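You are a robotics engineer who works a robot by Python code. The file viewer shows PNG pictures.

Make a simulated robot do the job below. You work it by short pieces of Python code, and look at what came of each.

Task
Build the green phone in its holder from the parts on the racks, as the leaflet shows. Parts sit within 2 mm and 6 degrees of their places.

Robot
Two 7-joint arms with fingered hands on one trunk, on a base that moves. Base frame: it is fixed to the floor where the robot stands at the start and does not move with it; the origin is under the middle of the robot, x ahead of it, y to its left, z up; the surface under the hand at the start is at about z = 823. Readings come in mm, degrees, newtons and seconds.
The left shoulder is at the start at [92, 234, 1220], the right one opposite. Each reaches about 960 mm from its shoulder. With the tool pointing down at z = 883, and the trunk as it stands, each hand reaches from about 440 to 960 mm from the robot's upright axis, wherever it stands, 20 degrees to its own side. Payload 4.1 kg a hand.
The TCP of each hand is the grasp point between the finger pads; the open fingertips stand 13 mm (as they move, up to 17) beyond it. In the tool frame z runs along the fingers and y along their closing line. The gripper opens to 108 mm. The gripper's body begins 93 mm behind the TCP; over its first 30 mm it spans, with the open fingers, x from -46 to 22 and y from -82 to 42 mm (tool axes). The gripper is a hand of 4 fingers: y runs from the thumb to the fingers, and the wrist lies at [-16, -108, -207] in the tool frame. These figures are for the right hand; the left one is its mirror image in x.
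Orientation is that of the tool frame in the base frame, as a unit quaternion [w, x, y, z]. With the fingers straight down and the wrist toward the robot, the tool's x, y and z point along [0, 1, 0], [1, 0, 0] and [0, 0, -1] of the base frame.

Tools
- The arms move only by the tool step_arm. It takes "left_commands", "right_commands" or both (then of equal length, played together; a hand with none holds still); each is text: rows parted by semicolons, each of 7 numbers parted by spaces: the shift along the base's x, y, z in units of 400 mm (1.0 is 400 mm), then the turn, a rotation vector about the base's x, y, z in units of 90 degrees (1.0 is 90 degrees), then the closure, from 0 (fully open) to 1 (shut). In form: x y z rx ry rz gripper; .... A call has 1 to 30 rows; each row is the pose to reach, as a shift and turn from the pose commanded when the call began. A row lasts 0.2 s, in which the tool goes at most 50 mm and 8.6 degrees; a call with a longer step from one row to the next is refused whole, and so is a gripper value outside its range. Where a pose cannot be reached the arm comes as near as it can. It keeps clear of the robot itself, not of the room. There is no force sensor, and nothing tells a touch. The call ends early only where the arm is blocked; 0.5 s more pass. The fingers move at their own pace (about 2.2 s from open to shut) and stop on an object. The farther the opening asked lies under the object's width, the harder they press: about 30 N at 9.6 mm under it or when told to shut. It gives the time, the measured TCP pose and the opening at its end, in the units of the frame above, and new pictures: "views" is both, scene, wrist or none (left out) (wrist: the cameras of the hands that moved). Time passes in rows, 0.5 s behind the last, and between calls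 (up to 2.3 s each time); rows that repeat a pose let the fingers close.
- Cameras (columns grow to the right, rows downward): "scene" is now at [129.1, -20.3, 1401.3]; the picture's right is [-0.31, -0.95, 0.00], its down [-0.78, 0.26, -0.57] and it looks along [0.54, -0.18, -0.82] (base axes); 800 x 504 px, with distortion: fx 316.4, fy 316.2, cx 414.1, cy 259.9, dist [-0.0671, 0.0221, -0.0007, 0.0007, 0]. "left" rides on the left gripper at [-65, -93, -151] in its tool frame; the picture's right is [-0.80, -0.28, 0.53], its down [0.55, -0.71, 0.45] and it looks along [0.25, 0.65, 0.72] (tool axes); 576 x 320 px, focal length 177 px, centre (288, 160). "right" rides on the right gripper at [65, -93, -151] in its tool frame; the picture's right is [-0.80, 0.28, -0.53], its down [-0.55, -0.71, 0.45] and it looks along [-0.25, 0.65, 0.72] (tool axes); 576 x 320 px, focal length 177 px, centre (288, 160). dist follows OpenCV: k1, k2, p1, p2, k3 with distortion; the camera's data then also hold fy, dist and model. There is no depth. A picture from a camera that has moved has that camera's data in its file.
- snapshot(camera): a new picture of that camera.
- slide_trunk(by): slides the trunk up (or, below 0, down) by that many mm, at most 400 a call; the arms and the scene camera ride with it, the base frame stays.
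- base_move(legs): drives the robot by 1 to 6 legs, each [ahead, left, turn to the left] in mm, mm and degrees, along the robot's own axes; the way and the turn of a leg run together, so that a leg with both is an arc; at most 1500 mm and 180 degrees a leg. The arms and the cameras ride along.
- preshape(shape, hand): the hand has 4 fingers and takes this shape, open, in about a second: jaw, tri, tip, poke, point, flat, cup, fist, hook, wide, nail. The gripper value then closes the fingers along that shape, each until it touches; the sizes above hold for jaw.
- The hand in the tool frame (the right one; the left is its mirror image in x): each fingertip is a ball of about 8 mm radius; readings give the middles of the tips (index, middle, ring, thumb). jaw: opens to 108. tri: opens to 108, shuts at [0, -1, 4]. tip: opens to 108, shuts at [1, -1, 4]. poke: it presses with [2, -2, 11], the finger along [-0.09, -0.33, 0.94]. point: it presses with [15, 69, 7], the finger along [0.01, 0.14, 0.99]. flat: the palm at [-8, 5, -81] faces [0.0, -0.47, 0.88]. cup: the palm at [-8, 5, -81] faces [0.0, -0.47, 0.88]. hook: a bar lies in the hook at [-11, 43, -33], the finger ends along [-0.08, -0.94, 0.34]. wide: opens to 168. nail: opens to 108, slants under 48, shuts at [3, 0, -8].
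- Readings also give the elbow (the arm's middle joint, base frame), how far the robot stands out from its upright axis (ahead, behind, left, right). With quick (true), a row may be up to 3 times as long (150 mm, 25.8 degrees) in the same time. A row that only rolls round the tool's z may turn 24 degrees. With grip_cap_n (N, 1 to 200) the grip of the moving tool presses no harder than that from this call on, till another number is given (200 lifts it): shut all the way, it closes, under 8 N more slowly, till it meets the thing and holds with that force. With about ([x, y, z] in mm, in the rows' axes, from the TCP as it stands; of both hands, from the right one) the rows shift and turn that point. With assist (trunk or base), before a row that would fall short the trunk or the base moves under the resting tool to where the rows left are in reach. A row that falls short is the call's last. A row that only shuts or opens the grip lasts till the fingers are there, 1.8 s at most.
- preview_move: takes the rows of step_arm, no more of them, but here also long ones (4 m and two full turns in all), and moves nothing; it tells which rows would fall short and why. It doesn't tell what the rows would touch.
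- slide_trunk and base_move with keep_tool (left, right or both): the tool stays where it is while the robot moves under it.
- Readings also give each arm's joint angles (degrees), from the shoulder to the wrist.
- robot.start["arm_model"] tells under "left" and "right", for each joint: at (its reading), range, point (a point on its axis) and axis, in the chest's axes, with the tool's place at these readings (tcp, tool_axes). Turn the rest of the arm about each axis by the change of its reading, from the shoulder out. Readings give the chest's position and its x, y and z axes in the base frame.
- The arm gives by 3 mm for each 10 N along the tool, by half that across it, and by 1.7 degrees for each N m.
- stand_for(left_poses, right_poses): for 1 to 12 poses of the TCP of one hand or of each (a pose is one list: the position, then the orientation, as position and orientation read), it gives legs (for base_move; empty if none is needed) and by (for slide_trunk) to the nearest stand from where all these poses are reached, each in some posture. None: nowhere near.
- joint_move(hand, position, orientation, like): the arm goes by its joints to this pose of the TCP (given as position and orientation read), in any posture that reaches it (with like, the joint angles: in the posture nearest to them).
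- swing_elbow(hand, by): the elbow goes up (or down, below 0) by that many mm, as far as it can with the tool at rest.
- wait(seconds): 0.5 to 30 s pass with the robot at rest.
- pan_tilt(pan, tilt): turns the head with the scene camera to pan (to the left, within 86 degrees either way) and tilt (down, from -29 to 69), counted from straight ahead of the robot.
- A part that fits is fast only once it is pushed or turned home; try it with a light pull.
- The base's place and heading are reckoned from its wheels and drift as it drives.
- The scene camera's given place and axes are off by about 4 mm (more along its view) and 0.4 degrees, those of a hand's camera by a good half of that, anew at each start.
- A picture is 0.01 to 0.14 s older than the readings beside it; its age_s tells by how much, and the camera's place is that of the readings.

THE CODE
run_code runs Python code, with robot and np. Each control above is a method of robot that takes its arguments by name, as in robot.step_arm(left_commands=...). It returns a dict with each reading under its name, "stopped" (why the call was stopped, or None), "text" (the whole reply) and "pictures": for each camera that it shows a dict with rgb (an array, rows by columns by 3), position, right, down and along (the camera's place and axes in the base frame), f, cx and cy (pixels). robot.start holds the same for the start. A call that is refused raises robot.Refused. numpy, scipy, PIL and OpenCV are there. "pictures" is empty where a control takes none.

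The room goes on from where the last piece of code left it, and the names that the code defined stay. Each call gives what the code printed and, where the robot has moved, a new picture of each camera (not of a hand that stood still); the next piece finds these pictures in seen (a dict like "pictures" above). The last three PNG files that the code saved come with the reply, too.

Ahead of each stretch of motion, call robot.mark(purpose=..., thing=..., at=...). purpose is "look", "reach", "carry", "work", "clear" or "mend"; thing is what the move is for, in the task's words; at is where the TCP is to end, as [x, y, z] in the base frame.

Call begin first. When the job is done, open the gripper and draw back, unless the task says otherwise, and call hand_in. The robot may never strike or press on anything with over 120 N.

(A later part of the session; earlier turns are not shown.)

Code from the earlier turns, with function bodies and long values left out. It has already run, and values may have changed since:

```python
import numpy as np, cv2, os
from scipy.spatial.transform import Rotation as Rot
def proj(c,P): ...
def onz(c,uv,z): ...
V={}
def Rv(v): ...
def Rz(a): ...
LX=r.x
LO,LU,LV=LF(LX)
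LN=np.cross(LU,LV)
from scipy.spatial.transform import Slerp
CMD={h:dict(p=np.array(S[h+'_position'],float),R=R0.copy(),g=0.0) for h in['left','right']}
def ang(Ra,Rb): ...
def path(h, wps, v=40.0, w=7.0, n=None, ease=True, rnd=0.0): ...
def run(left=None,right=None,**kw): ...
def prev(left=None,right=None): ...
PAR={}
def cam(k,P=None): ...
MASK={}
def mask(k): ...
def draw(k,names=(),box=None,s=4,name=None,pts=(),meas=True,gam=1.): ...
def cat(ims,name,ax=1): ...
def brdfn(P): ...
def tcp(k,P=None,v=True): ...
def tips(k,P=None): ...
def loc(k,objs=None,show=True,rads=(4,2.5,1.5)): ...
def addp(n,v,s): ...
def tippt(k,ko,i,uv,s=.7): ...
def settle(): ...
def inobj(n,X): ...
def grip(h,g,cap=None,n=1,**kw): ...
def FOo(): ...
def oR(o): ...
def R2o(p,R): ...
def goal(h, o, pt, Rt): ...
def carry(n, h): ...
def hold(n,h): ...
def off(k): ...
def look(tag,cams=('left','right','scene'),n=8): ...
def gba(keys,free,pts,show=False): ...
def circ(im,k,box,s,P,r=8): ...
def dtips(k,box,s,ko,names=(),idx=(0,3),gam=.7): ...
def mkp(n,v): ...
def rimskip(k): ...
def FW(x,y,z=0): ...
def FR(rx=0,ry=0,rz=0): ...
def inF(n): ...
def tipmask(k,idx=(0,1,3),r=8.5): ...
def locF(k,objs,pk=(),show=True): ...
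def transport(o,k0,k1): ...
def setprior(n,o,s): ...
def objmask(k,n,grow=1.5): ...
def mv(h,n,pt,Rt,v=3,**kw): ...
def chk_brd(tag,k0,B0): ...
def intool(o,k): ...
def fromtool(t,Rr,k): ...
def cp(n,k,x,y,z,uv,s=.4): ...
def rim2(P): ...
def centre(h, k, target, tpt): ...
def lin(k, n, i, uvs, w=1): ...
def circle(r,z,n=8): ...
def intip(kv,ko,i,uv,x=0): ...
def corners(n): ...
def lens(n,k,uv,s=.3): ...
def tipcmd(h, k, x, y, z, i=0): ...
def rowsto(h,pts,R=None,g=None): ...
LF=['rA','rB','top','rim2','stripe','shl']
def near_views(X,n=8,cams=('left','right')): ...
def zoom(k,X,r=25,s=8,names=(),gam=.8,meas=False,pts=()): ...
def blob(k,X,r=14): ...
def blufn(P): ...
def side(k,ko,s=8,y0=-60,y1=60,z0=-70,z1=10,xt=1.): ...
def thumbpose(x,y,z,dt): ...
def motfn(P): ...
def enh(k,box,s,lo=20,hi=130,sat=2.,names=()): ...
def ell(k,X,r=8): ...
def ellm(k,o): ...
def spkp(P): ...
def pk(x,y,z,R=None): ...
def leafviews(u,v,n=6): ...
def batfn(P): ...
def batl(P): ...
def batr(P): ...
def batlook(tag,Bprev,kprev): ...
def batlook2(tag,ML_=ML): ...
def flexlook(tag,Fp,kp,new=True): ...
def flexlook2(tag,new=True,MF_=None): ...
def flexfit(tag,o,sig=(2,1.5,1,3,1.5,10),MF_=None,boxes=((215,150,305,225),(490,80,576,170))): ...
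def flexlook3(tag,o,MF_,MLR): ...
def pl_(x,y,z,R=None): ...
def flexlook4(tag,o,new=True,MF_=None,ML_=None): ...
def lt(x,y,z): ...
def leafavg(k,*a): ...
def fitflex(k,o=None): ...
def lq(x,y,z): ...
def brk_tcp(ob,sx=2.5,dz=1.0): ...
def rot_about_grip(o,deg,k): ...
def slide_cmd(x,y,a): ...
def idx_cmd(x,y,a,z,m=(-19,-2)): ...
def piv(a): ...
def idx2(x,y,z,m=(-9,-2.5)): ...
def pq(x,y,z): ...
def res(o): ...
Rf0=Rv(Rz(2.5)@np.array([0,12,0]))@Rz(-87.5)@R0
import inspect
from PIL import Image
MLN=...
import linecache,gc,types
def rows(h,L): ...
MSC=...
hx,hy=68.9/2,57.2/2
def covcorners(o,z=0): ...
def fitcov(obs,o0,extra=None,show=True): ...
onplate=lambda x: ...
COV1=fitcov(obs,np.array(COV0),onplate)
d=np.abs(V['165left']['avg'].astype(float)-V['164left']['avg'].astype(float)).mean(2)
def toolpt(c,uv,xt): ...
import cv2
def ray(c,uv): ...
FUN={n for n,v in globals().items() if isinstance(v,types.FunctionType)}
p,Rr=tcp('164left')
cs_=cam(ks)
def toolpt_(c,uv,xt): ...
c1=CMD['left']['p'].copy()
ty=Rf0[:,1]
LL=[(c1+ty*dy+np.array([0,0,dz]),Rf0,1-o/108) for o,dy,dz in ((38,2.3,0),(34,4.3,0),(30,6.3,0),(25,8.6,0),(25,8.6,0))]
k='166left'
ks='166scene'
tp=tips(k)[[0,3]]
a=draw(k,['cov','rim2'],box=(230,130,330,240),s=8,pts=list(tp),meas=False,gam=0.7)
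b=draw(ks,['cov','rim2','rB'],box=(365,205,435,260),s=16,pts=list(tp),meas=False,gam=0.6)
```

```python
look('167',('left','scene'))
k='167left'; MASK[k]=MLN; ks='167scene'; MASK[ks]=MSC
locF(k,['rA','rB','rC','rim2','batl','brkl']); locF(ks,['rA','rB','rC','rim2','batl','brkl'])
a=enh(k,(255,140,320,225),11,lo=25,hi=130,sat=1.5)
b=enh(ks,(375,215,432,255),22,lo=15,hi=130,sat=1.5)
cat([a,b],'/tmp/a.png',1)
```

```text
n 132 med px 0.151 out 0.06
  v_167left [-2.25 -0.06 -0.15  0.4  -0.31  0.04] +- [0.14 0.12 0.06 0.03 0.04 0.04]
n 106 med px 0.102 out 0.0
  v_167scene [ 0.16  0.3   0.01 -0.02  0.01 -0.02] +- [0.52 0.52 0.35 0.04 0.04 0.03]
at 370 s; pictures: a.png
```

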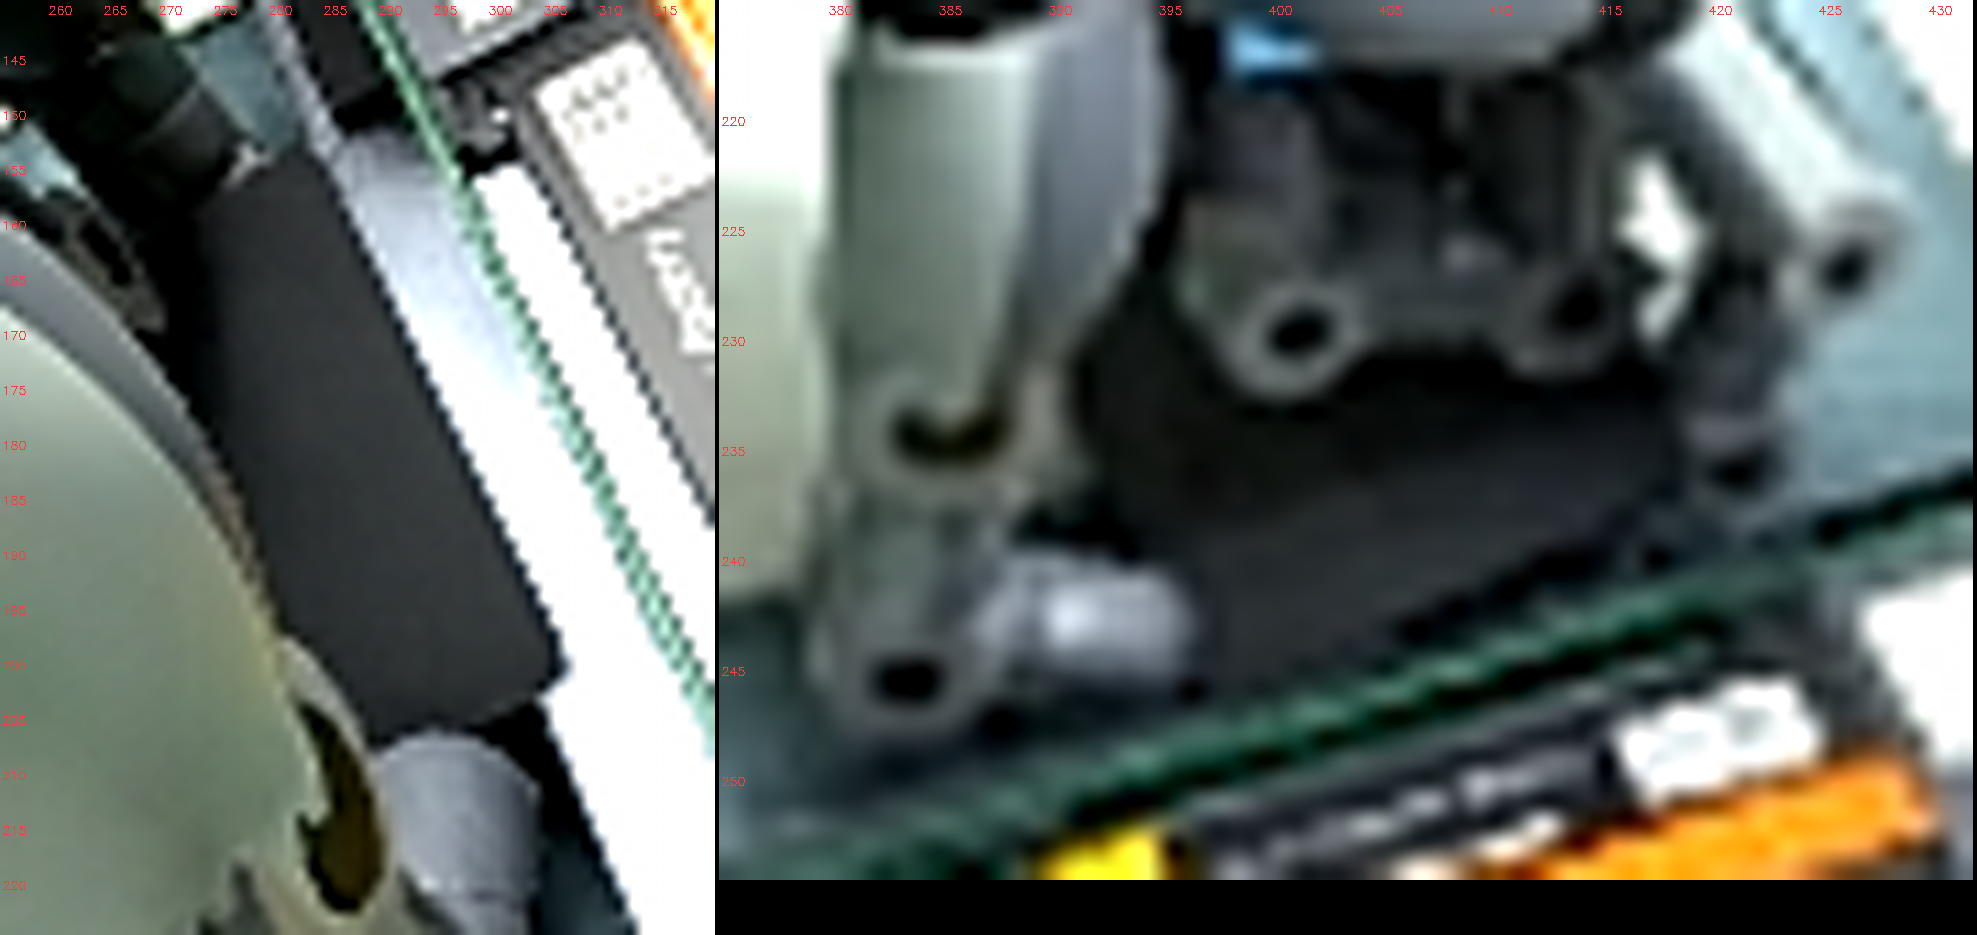

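```python
ob=[(k,(1,2),[(273,158.2),(280.5,153.7)]),(k,(0,1),[(284.5,155.5),(295,177),(305.3,198)]),(k,(0,3),[(303.5,202.4),(297,205.3)]),
     (ks,(0,1),[(405,242.9),(416,237.3)])]
COV2=fitcov(ob,np.array(COV1),None)
COV2b=fitcov(ob,np.array(COV1),onplate)
PAR['cov']=COV2.copy()
tp=tips(k)[[0,3]]; print(tp)
p,Rr=tcp(k); print((Rr.T@(covcorners(COV2)-p).T).T.round(1))
for o in (COV2,COV2b): print('tips in cover',(oR(o).T@(tp-o[:3]).T).T.round(1))
a=draw(k,['cov','rim2'],box=(200,130,330,260),s=7,pts=list(tp),meas=False,gam=0.7)
b=draw(ks,['cov','rim2','rB'],box=(365,205,435,260),s=16,pts=list(tp),meas=False,gam=0.6)
cat([a,b],'/tmp/a.png',1)
```

```text
[ 585.14 -145.76  843.3     5.04   -9.15    3.03] +- [0.34 1.36 3.76 0.91 1.56 5.92] rms 0.44
[[ 548.3 -120.5  840.6]
 [ 553.5 -176.8  849.7]
 [ 622.  -171.   846. ]
 [ 616.8 -114.8  836.9]]
[ 584.72 -147.72  837.84    3.88  -10.9    11.39] +- [0.45 0.68 0.48 0.65 1.21 1.45] rms 0.55
[[ 548.5 -121.4  839.2]
 [ 553.4 -177.3  850. ]
 [ 620.9 -174.1  836.4]
 [ 616.  -118.1  825.7]]
[[ 566.06371305 -165.00752265  832.90573208]
 [ 565.211756   -115.00209867  834.08120709]]
[[-17.3 -21.  -12.3]
 [-16.6  35.4 -22. ]
 [ 51.4  32.7 -33.1]
 [ 50.7 -23.7 -23.3]]
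tips in cover [[-20.  -15.5 -14.1]
 [-16.8  33.5  -4.8]]
tips in cover [[-18.1 -14.4 -11.6]
 [-16.8  34.4  -0.6]]
at 370 s; pictures: none, as the robot has not moved
```

View /tmp/a.png

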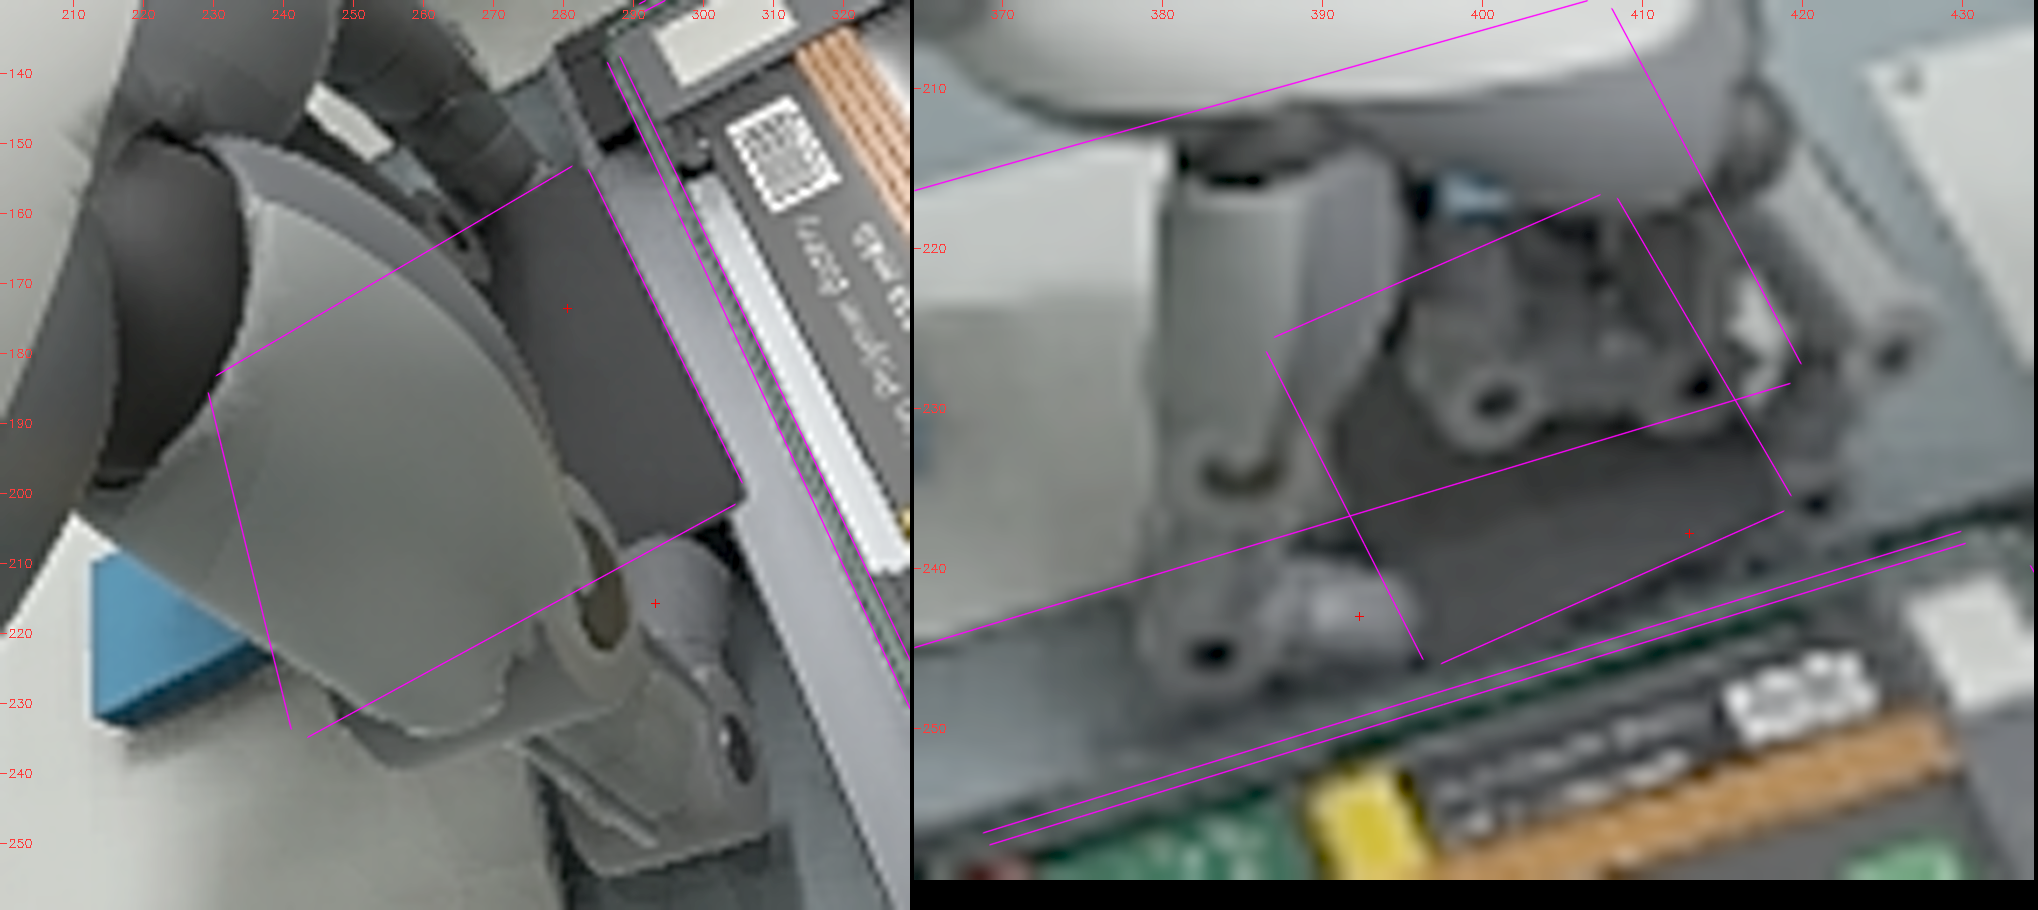

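```python
print('leaflet',LO,LU,LV,LN, type(LF), LX if np.size(LX)<20 else '')
PAR['cov']=COV2b.copy(); COV2=COV2b.copy()
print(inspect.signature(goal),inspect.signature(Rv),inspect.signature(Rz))
Rc0=oR(COV2); Rpt=np.array([hx,0,-1.44])
RL=COV2[:3]+Rc0@np.array([hx,hy,-1.44]); RM=COV2[:3]+Rc0@Rpt
print('R-left',RL,'R mid',RM)
def covR(pitch,yaw=2.0): return Rz(yaw)@Rv([0,pitch,0])
print(ang(covR(11.39,3.88),Rc0) if False else Rot.from_matrix(covR(11.39,3.88)@Rc0.T).as_rotvec(degrees=True))
p,Rr=tcp('167left'); offk=off('167left')
body=np.array([[x,y,z] for x in (-25,51) for y in (-70,60) for z in (-140,-60)]+[[16+s*40,-108,-207] for s in (-1,1)]+[[-65,-93,-151]])
for pitch in (28,36,42):
    dR=covR(pitch)@Rc0.T
    RLt=np.array([616.0,-118.0,825.0])
    pn=RLt+dR@(p-RL); Rn=dR@Rr
    B_=pn+body@Rn.T
    print(pitch,pn.round(1),'tool z',Rn[:,2].round(2),'far',B_[:,0].max().round(),'leaflet dist',((B_-LO)@LN).round().min(),((B_-LO)@LN).round().max())
    Lp=path('left',[(pn-offk,dR@CMD['left']['R'],CMD['left']['g'])])
    prev(left=Lp)
```

```text
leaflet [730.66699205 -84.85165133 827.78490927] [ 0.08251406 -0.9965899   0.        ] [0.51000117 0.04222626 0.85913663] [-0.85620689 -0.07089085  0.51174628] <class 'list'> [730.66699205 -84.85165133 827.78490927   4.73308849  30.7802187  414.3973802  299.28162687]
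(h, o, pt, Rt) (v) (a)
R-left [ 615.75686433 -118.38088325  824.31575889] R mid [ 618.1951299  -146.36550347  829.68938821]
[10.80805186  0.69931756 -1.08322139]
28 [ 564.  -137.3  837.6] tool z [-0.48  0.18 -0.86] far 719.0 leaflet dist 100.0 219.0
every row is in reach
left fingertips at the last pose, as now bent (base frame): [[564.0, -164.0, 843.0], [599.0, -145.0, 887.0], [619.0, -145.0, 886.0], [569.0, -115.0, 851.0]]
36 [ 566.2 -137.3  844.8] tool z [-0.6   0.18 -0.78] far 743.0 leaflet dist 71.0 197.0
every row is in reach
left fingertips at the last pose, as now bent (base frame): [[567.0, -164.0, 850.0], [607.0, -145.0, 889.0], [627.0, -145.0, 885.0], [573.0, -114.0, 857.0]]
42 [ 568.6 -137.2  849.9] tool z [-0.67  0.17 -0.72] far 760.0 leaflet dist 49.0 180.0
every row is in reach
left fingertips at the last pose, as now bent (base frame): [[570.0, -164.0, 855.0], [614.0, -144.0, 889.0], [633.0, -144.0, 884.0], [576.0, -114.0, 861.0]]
at 370 s; pictures: scene
```

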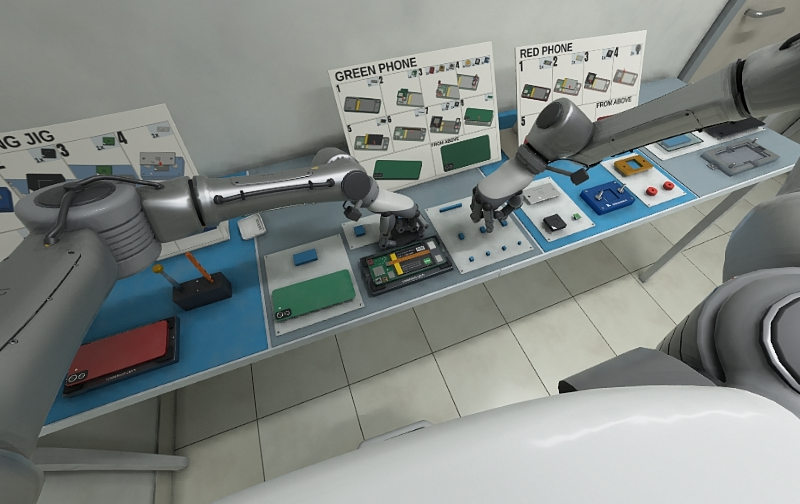

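```python
dRt=covR(40,2.5)@Rc0.T
RLt=np.array([614.8,-118.0,825.2])
sl=Slerp([0,1],Rot.from_matrix([np.eye(3),dRt]))
LL=[]; Rl0=CMD['left']['R'].copy(); gl=CMD['left']['g']
for s_ in (0.06,0.18,0.34,0.52,0.70,0.85,0.95,1.0):
    dR=sl(s_).as_matrix()
    pn=RL+(RLt-RL)*min(1,s_*3)+dR@(p-RL)
    LL.append((pn-offk,dR@Rl0,gl))
robot.mark(purpose='mend',thing='top cover',at=[float(x) for x in (LL[-1][0]+offk).round(1)])
r=run(left=LL)
look('168',('left','scene','right'))
k='168left'; MASK[k]=MLN; ks='168scene'
a=draw(k,[],box=(150,60,450,320),s=4,pts=[],meas=False,gam=0.7)
b=draw(ks,[],box=(355,190,445,265),s=13,pts=[],meas=False,gam=0.6)
cat([a,b],'/tmp/b.png',1)
```

```text
left p [ 567.8 -142.2  850.4] err [ 0.7 -3.7  1.8] rot err [-0.61  0.01 -0.08] open 25.9 tips [[-2.0, 21.8, -8.4], [8.8, -2.6, -64.7], [26.3, -3.3, -70.6], [0.2, -22.3, -7.8]] 
   q [77.4, -5.1, -56.4, 24.9, 109.5, -91.4, -39.1] elbow [430.0, 91.2, 1118.0]
t 372.0 chest [7.2, 1.9, 1206.2] base [-3.6, 2.1, -0.1]
at 372 s; pictures: scene, left
```

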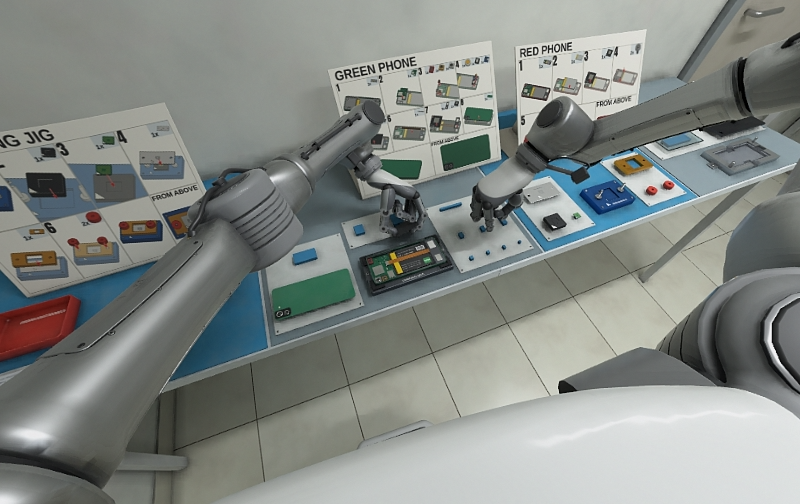

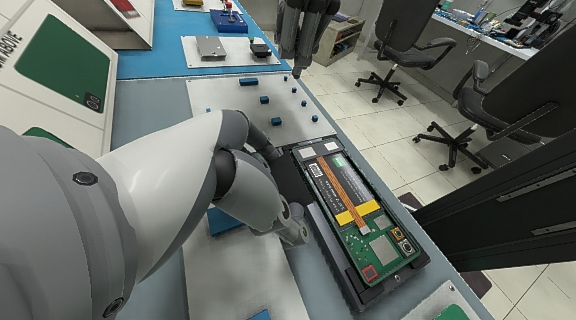

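View /tmp/b.png

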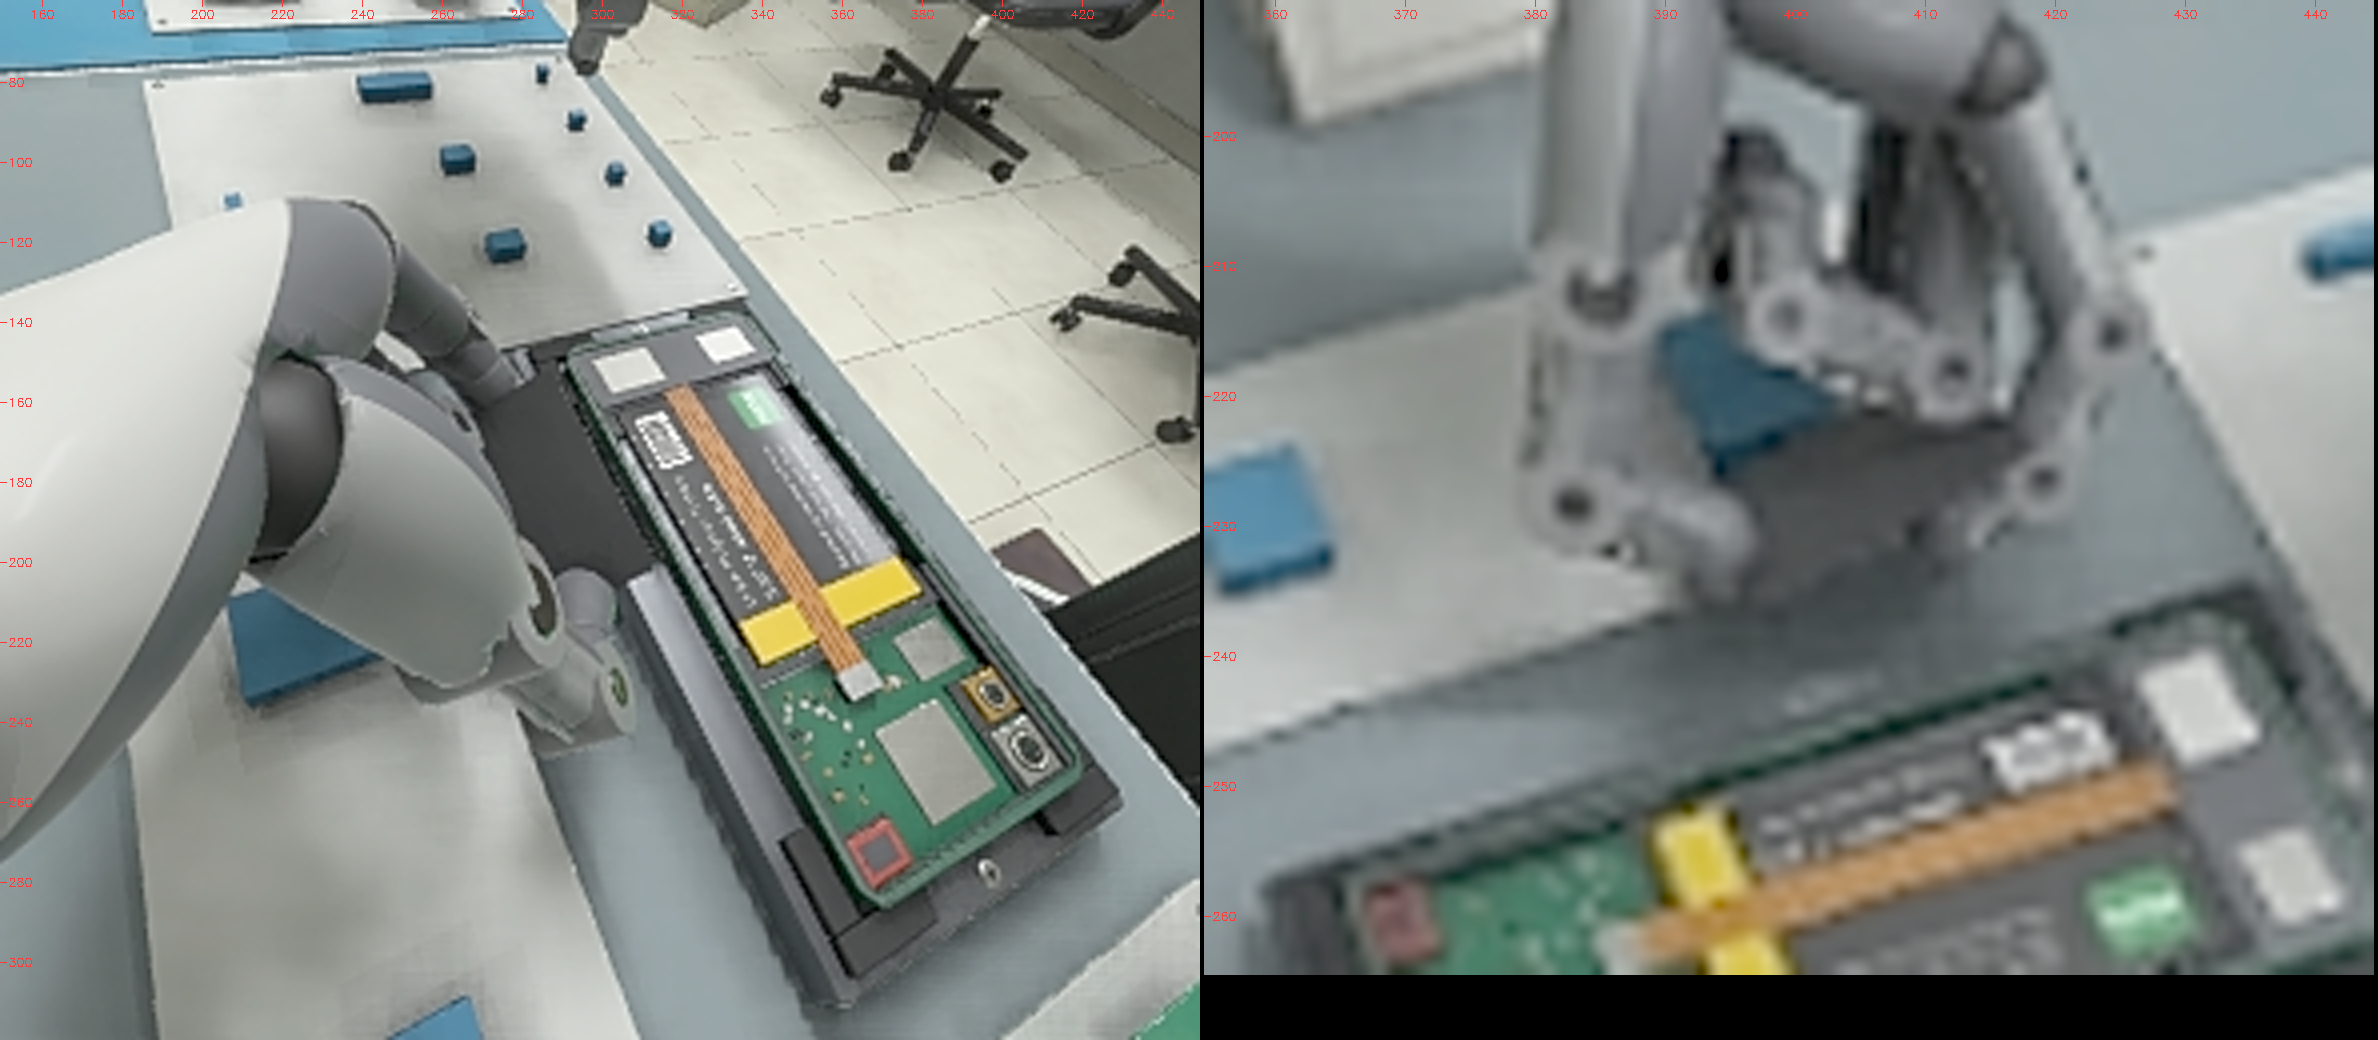

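```python
MSC2=[[(250,100),(440,100),(432,215),(425,232),(412,235),(392,238),(378,234),(376,205),(330,190),(250,300)],[(465,150),(540,150),(540,240),(465,240)]]
MASK[ks]=MSC2
locF(k,['rA','rB','rC','rim2','batl','brkl']); locF(ks,['rA','rB','rC','rim2','batl','brkl'])
tp=tips(k)[[0,3]]; print(tcp(k)[0],off(k)); print(tp)
a=enh(k,(260,135,330,225),10,lo=20,hi=120,sat=1.5)
b=enh(ks,(380,210,430,250),22,lo=40,hi=150,sat=1.5)
cat([a,b],'/tmp/c.png',1)
```

```text
n 122 med px 0.08 out 0.0
  v_168left [-0.47 -1.2  -0.21 -0.06 -0.04  0.08] +- [0.2  0.19 0.08 0.04 0.04 0.03]
n 103 med px 0.094 out 0.0
  v_168scene [ 0.12  0.38  0.11 -0.02  0.01 -0.02] +- [0.53 0.51 0.36 0.04 0.04 0.03]
[ 570.43011699 -141.5525702   849.94380939] [ 3.32658687 -3.04121466  1.32219137]
[[ 572.49681943 -164.44027884  854.60015282]
 [ 577.57337416 -120.75520429  858.58171703]]
at 372 s; pictures: c.png
```

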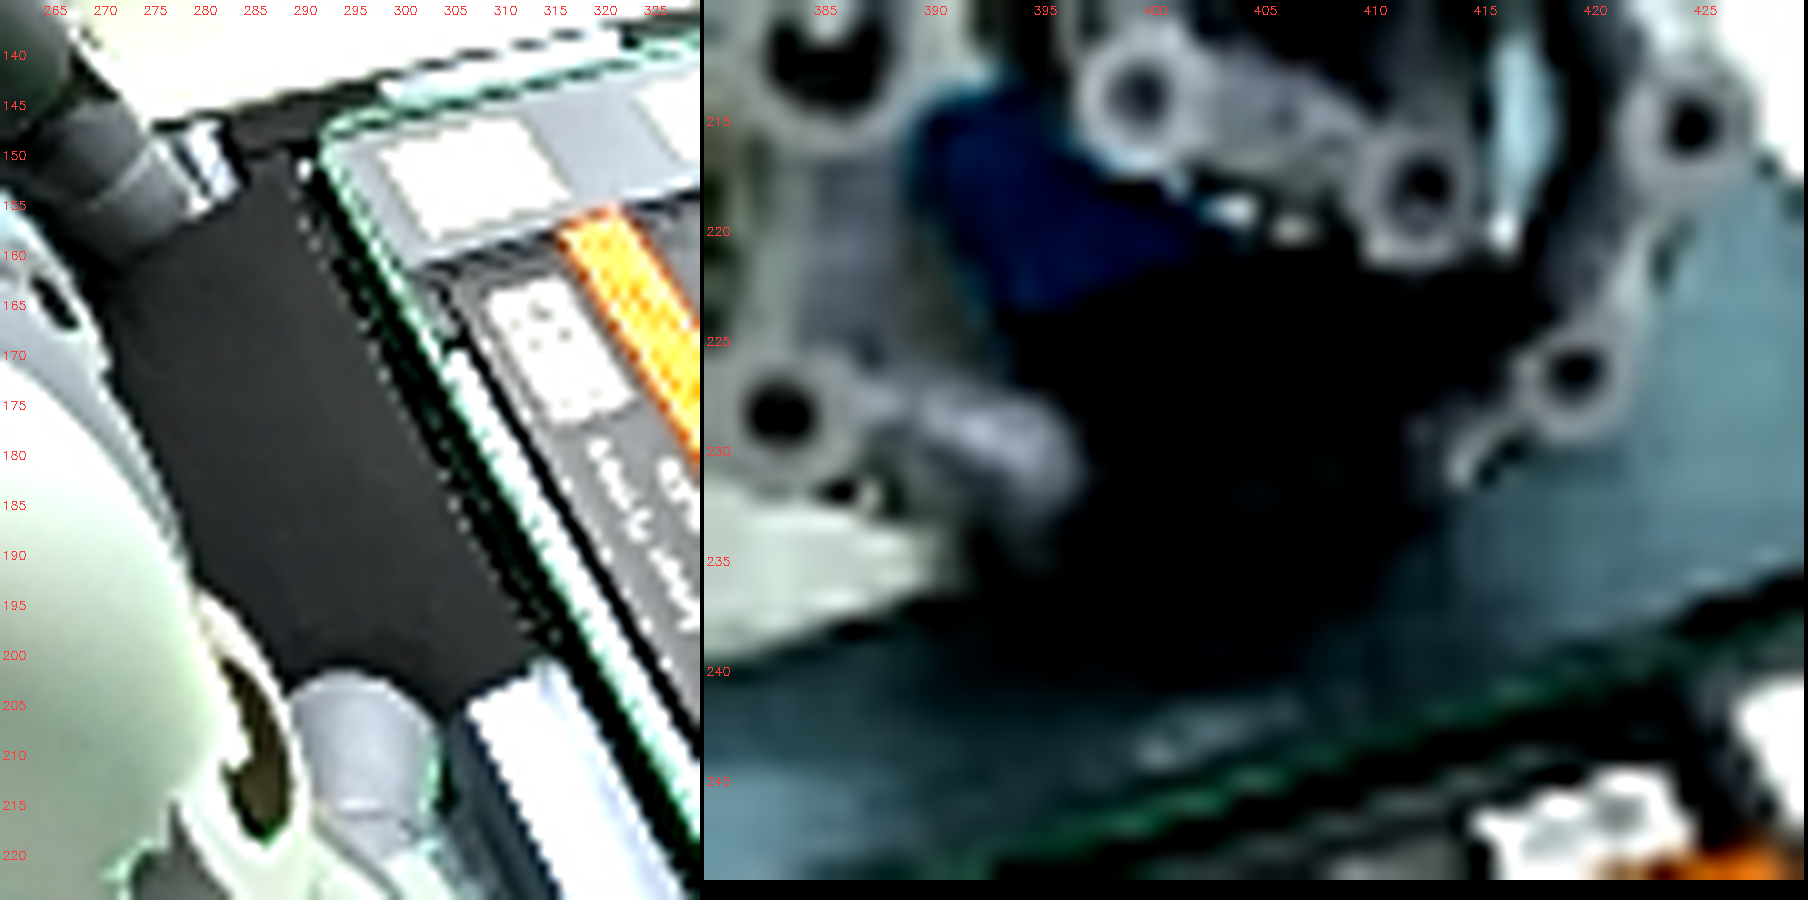

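View /tmp/c.png

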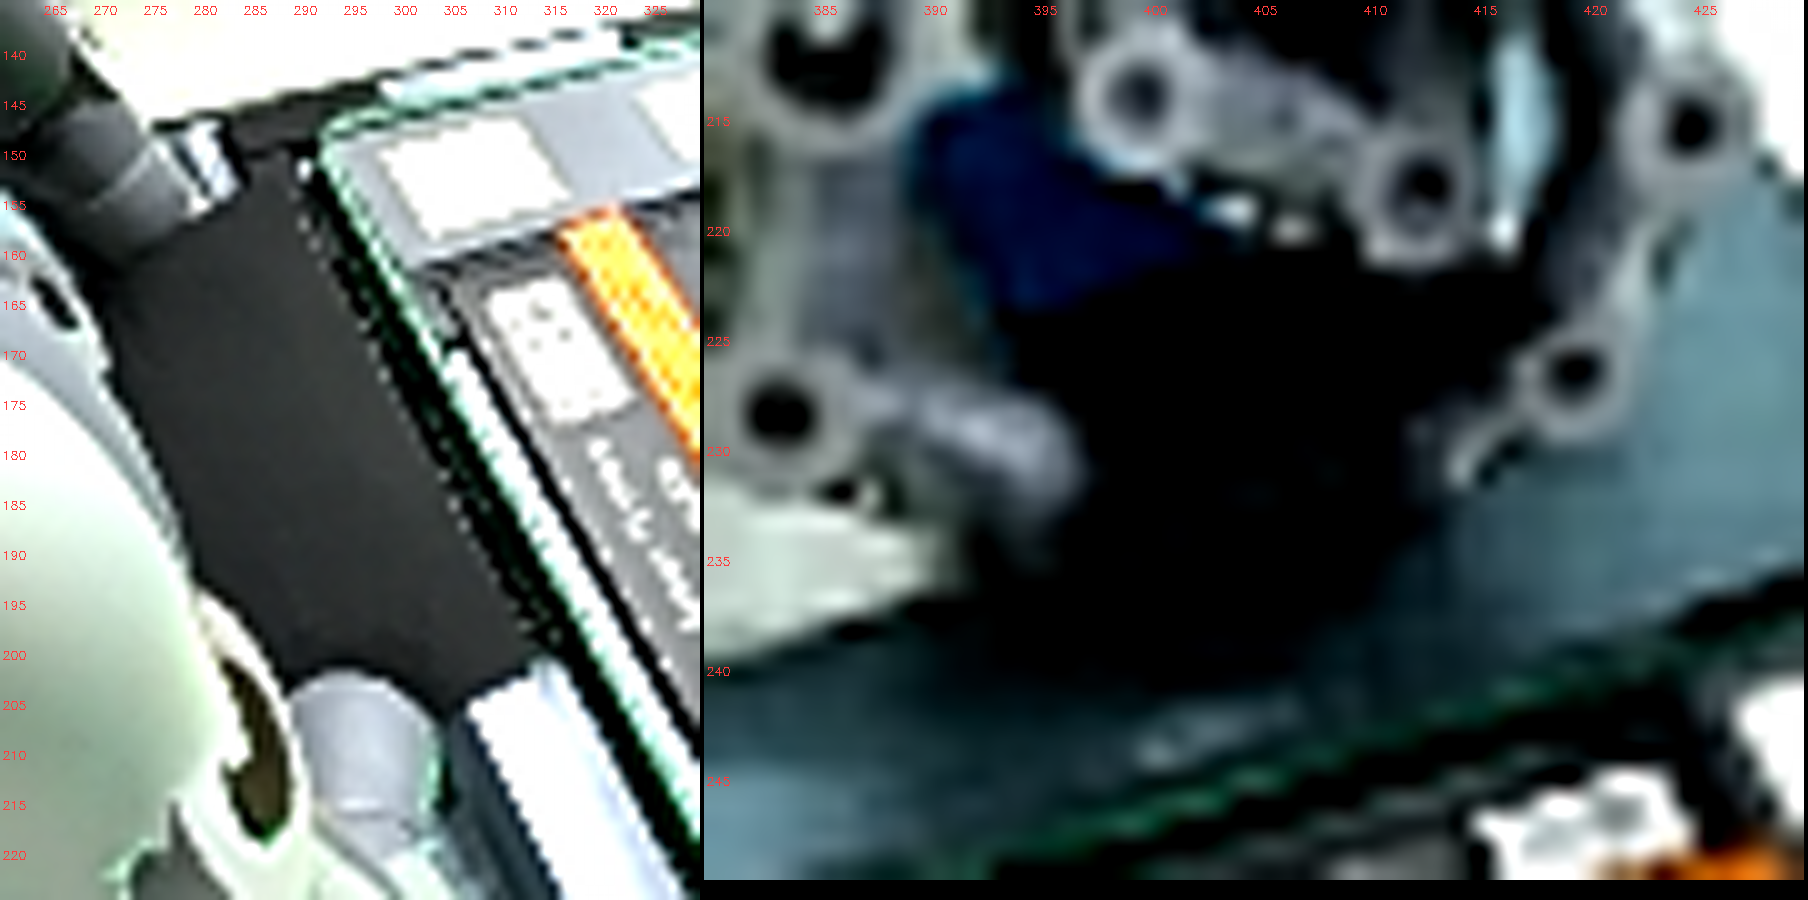

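```python
ob=[(k,(1,2),[(272,161.5),(282.5,154.3)]),(k,(0,1),[(289.2,154),(300,175),(312,197)]),(k,(0,3),[(312,201.7),(306.5,204.3)]),
     (ks,(2,3),[(396,226.2),(404,222.3)])]
o0=COV2.copy(); o0[2]+=12; o0[4]=-10; o0[5]=35; o0[0]+=5
COV3=fitcov(ob,o0,None)
COV3b=fitcov(ob,o0,onplate)
PAR['cov']=COV3b.copy()
p,Rr=tcp(k)
for o in (COV3,COV3b): print('tips in cover',(oR(o).T@(tp-o[:3]).T).T.round(1))
im=V[ks]['avg'].astype(float)[210:250,380:430]
im=np.clip((im-35)/(135-35),0,1)**0.8*255
b=np.asarray(Image.fromarray(im.astype(np.uint8)).resize((1100,880),Image.BICUBIC))
Image.fromarray(b).save('/tmp/d.png')
a=draw(k,['cov'],box=(220,130,330,240),s=8,pts=list(tp),meas=False,gam=0.7)
b=draw(ks,['cov','rim2','rB'],box=(370,205,435,260),s=16,pts=list(tp),meas=False,gam=0.6)
cat([a,b],'/tmp/e.png',1)
```

```text
[ 588.49 -151.11  849.18    4.44   -7.9    36.2 ] +- [0.53 1.17 1.78 0.96 2.75 2.9 ] rms 0.36
[[ 557.3 -123.7  865.8]
 [ 564.  -180.   873.1]
 [ 619.7 -178.6  832.6]
 [ 612.9 -122.2  825.2]]
[ 588.54 -150.98  849.39    4.36   -7.57   36.5 ] +- [0.28 0.6  0.72 0.72 1.01 1.79] rms 0.35
[[ 557.5 -123.5  866.3]
 [ 564.1 -179.9  873.3]
 [ 619.6 -178.5  832.5]
 [ 613.  -122.1  825.4]]
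tips in cover [[-16.4 -11.9  -7.2]
 [-13.7  30.    6.5]]
tips in cover [[-16.3 -12.1  -7.5]
 [-13.7  29.9   6. ]]
at 372 s; pictures: d.png, e.png
```

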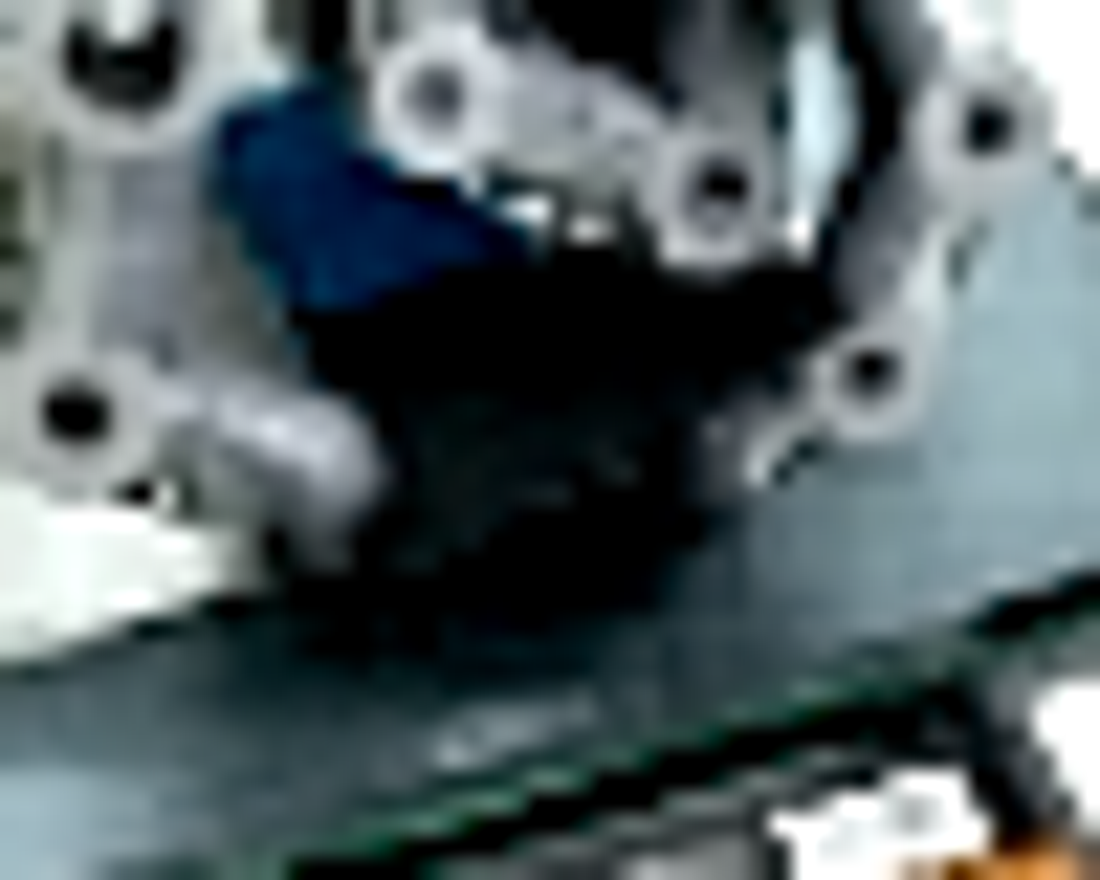

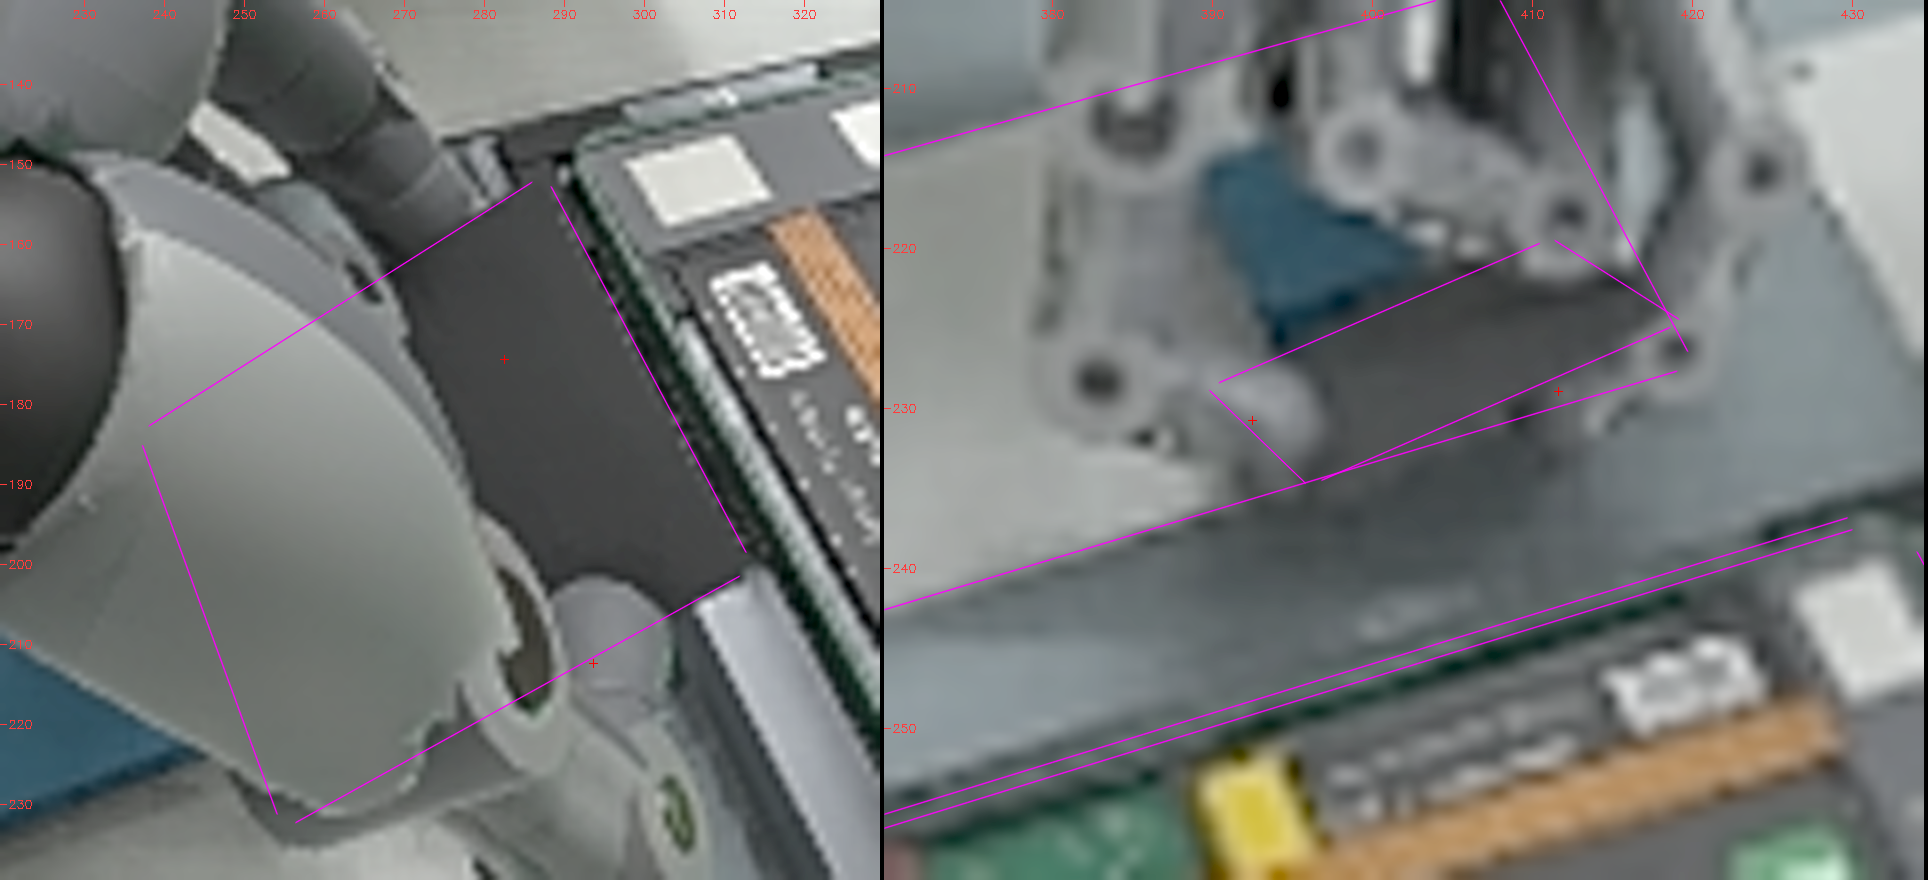

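```python
Rl0=CMD['left']['R'].copy(); c0=CMD['left']['p'].copy(); off0=off('168left')
def itip(o): return np.array([-1.5,o/2+8.5,-8.2])     # index tip in the tool, nail shape, opening o
def ttip(o): return np.array([0.4,-(o/2+9),-8.6])
I0=c0+off0+Rl0@itip(26); print('index now',I0)
Rf1=Rz(4.5)@Rf0
off1=np.array([-0.8,0.3,0.6])
sl=Slerp([0,1],Rot.from_matrix([Rl0,Rf1]))
LL=[]
for o in (31,36,40,40):
    LL.append((I0-Rl0@itip(o)-off0,Rl0,1-o/108))
xR,zR=618.0,824.3
def arcpt(th,d,y,r_=6.5):
    t=np.radians(th); return np.array([xR-d*np.cos(t)-r_*np.sin(t),y,zR+d*np.sin(t)-r_*np.cos(t)])
e0=I0-arcpt(40.5,54.3,I0[1]); print(e0)
for s_ in (0.04,0.12,0.22,0.34,0.46,0.58,0.70,0.81,0.90,0.97,1.0):
    th=40.5+(71-40.5)*s_; d=54.3+(59-54.3)*s_**1.5
    Rn=sl(s_).as_matrix(); I=arcpt(th,d,I0[1]-0.6*s_)+e0*(1-s_)
    LL.append((I-Rn@itip(40)-(off0+(off1-off0)*s_),Rn,1-40/108))
print(LL[-1][0]); prev(left=LL)
robot.mark(purpose='mend',thing='top cover',at=[float(x) for x in (LL[-1][0]+off1).round(1)])
r=run(left=LL)
look('169',('left','scene','right'))
k='169left'; MASK[k]=MLN; ks='169scene'
a=draw(k,[],box=(150,60,450,320),s=4,pts=[],meas=False,gam=0.7)
b=draw(ks,[],box=(355,185,445,265),s=13,pts=[],meas=False,gam=0.6)
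cat([a,b],'/tmp/f.png',1)
```

```text
index now [ 572.78563421 -164.14436351  853.91903436]
[ 0.29709045  0.         -0.70335589]
[ 589.73644884 -136.78576098  869.03672509]
every row is in reach
left fingertips at the last pose, as now bent (base frame): [[590.0, -158.0, 879.0], [609.0, -131.0, 931.0], [628.0, -128.0, 934.0], [586.0, -115.0, 878.0]]
left p [ 587.8 -138.   871.7] err [-1.9 -1.2  2.7] rot err [-0.18 -0.17 -0.06] open 41.3 tips [[-1.1, 27.3, -7.8], [10.2, -4.6, -50.5], [26.6, -7.4, -59.3], [1.8, -28.0, -8.4]] 
   q [69.7, 22.3, -69.6, 87.5, 88.8, -54.3, -8.5] elbow [454.2, 273.2, 1102.1]
t 375.4 chest [10.4, 2.8, 1206.6] base [-3.6, 2.1, -0.1]
at 375 s; pictures: scene, left
```

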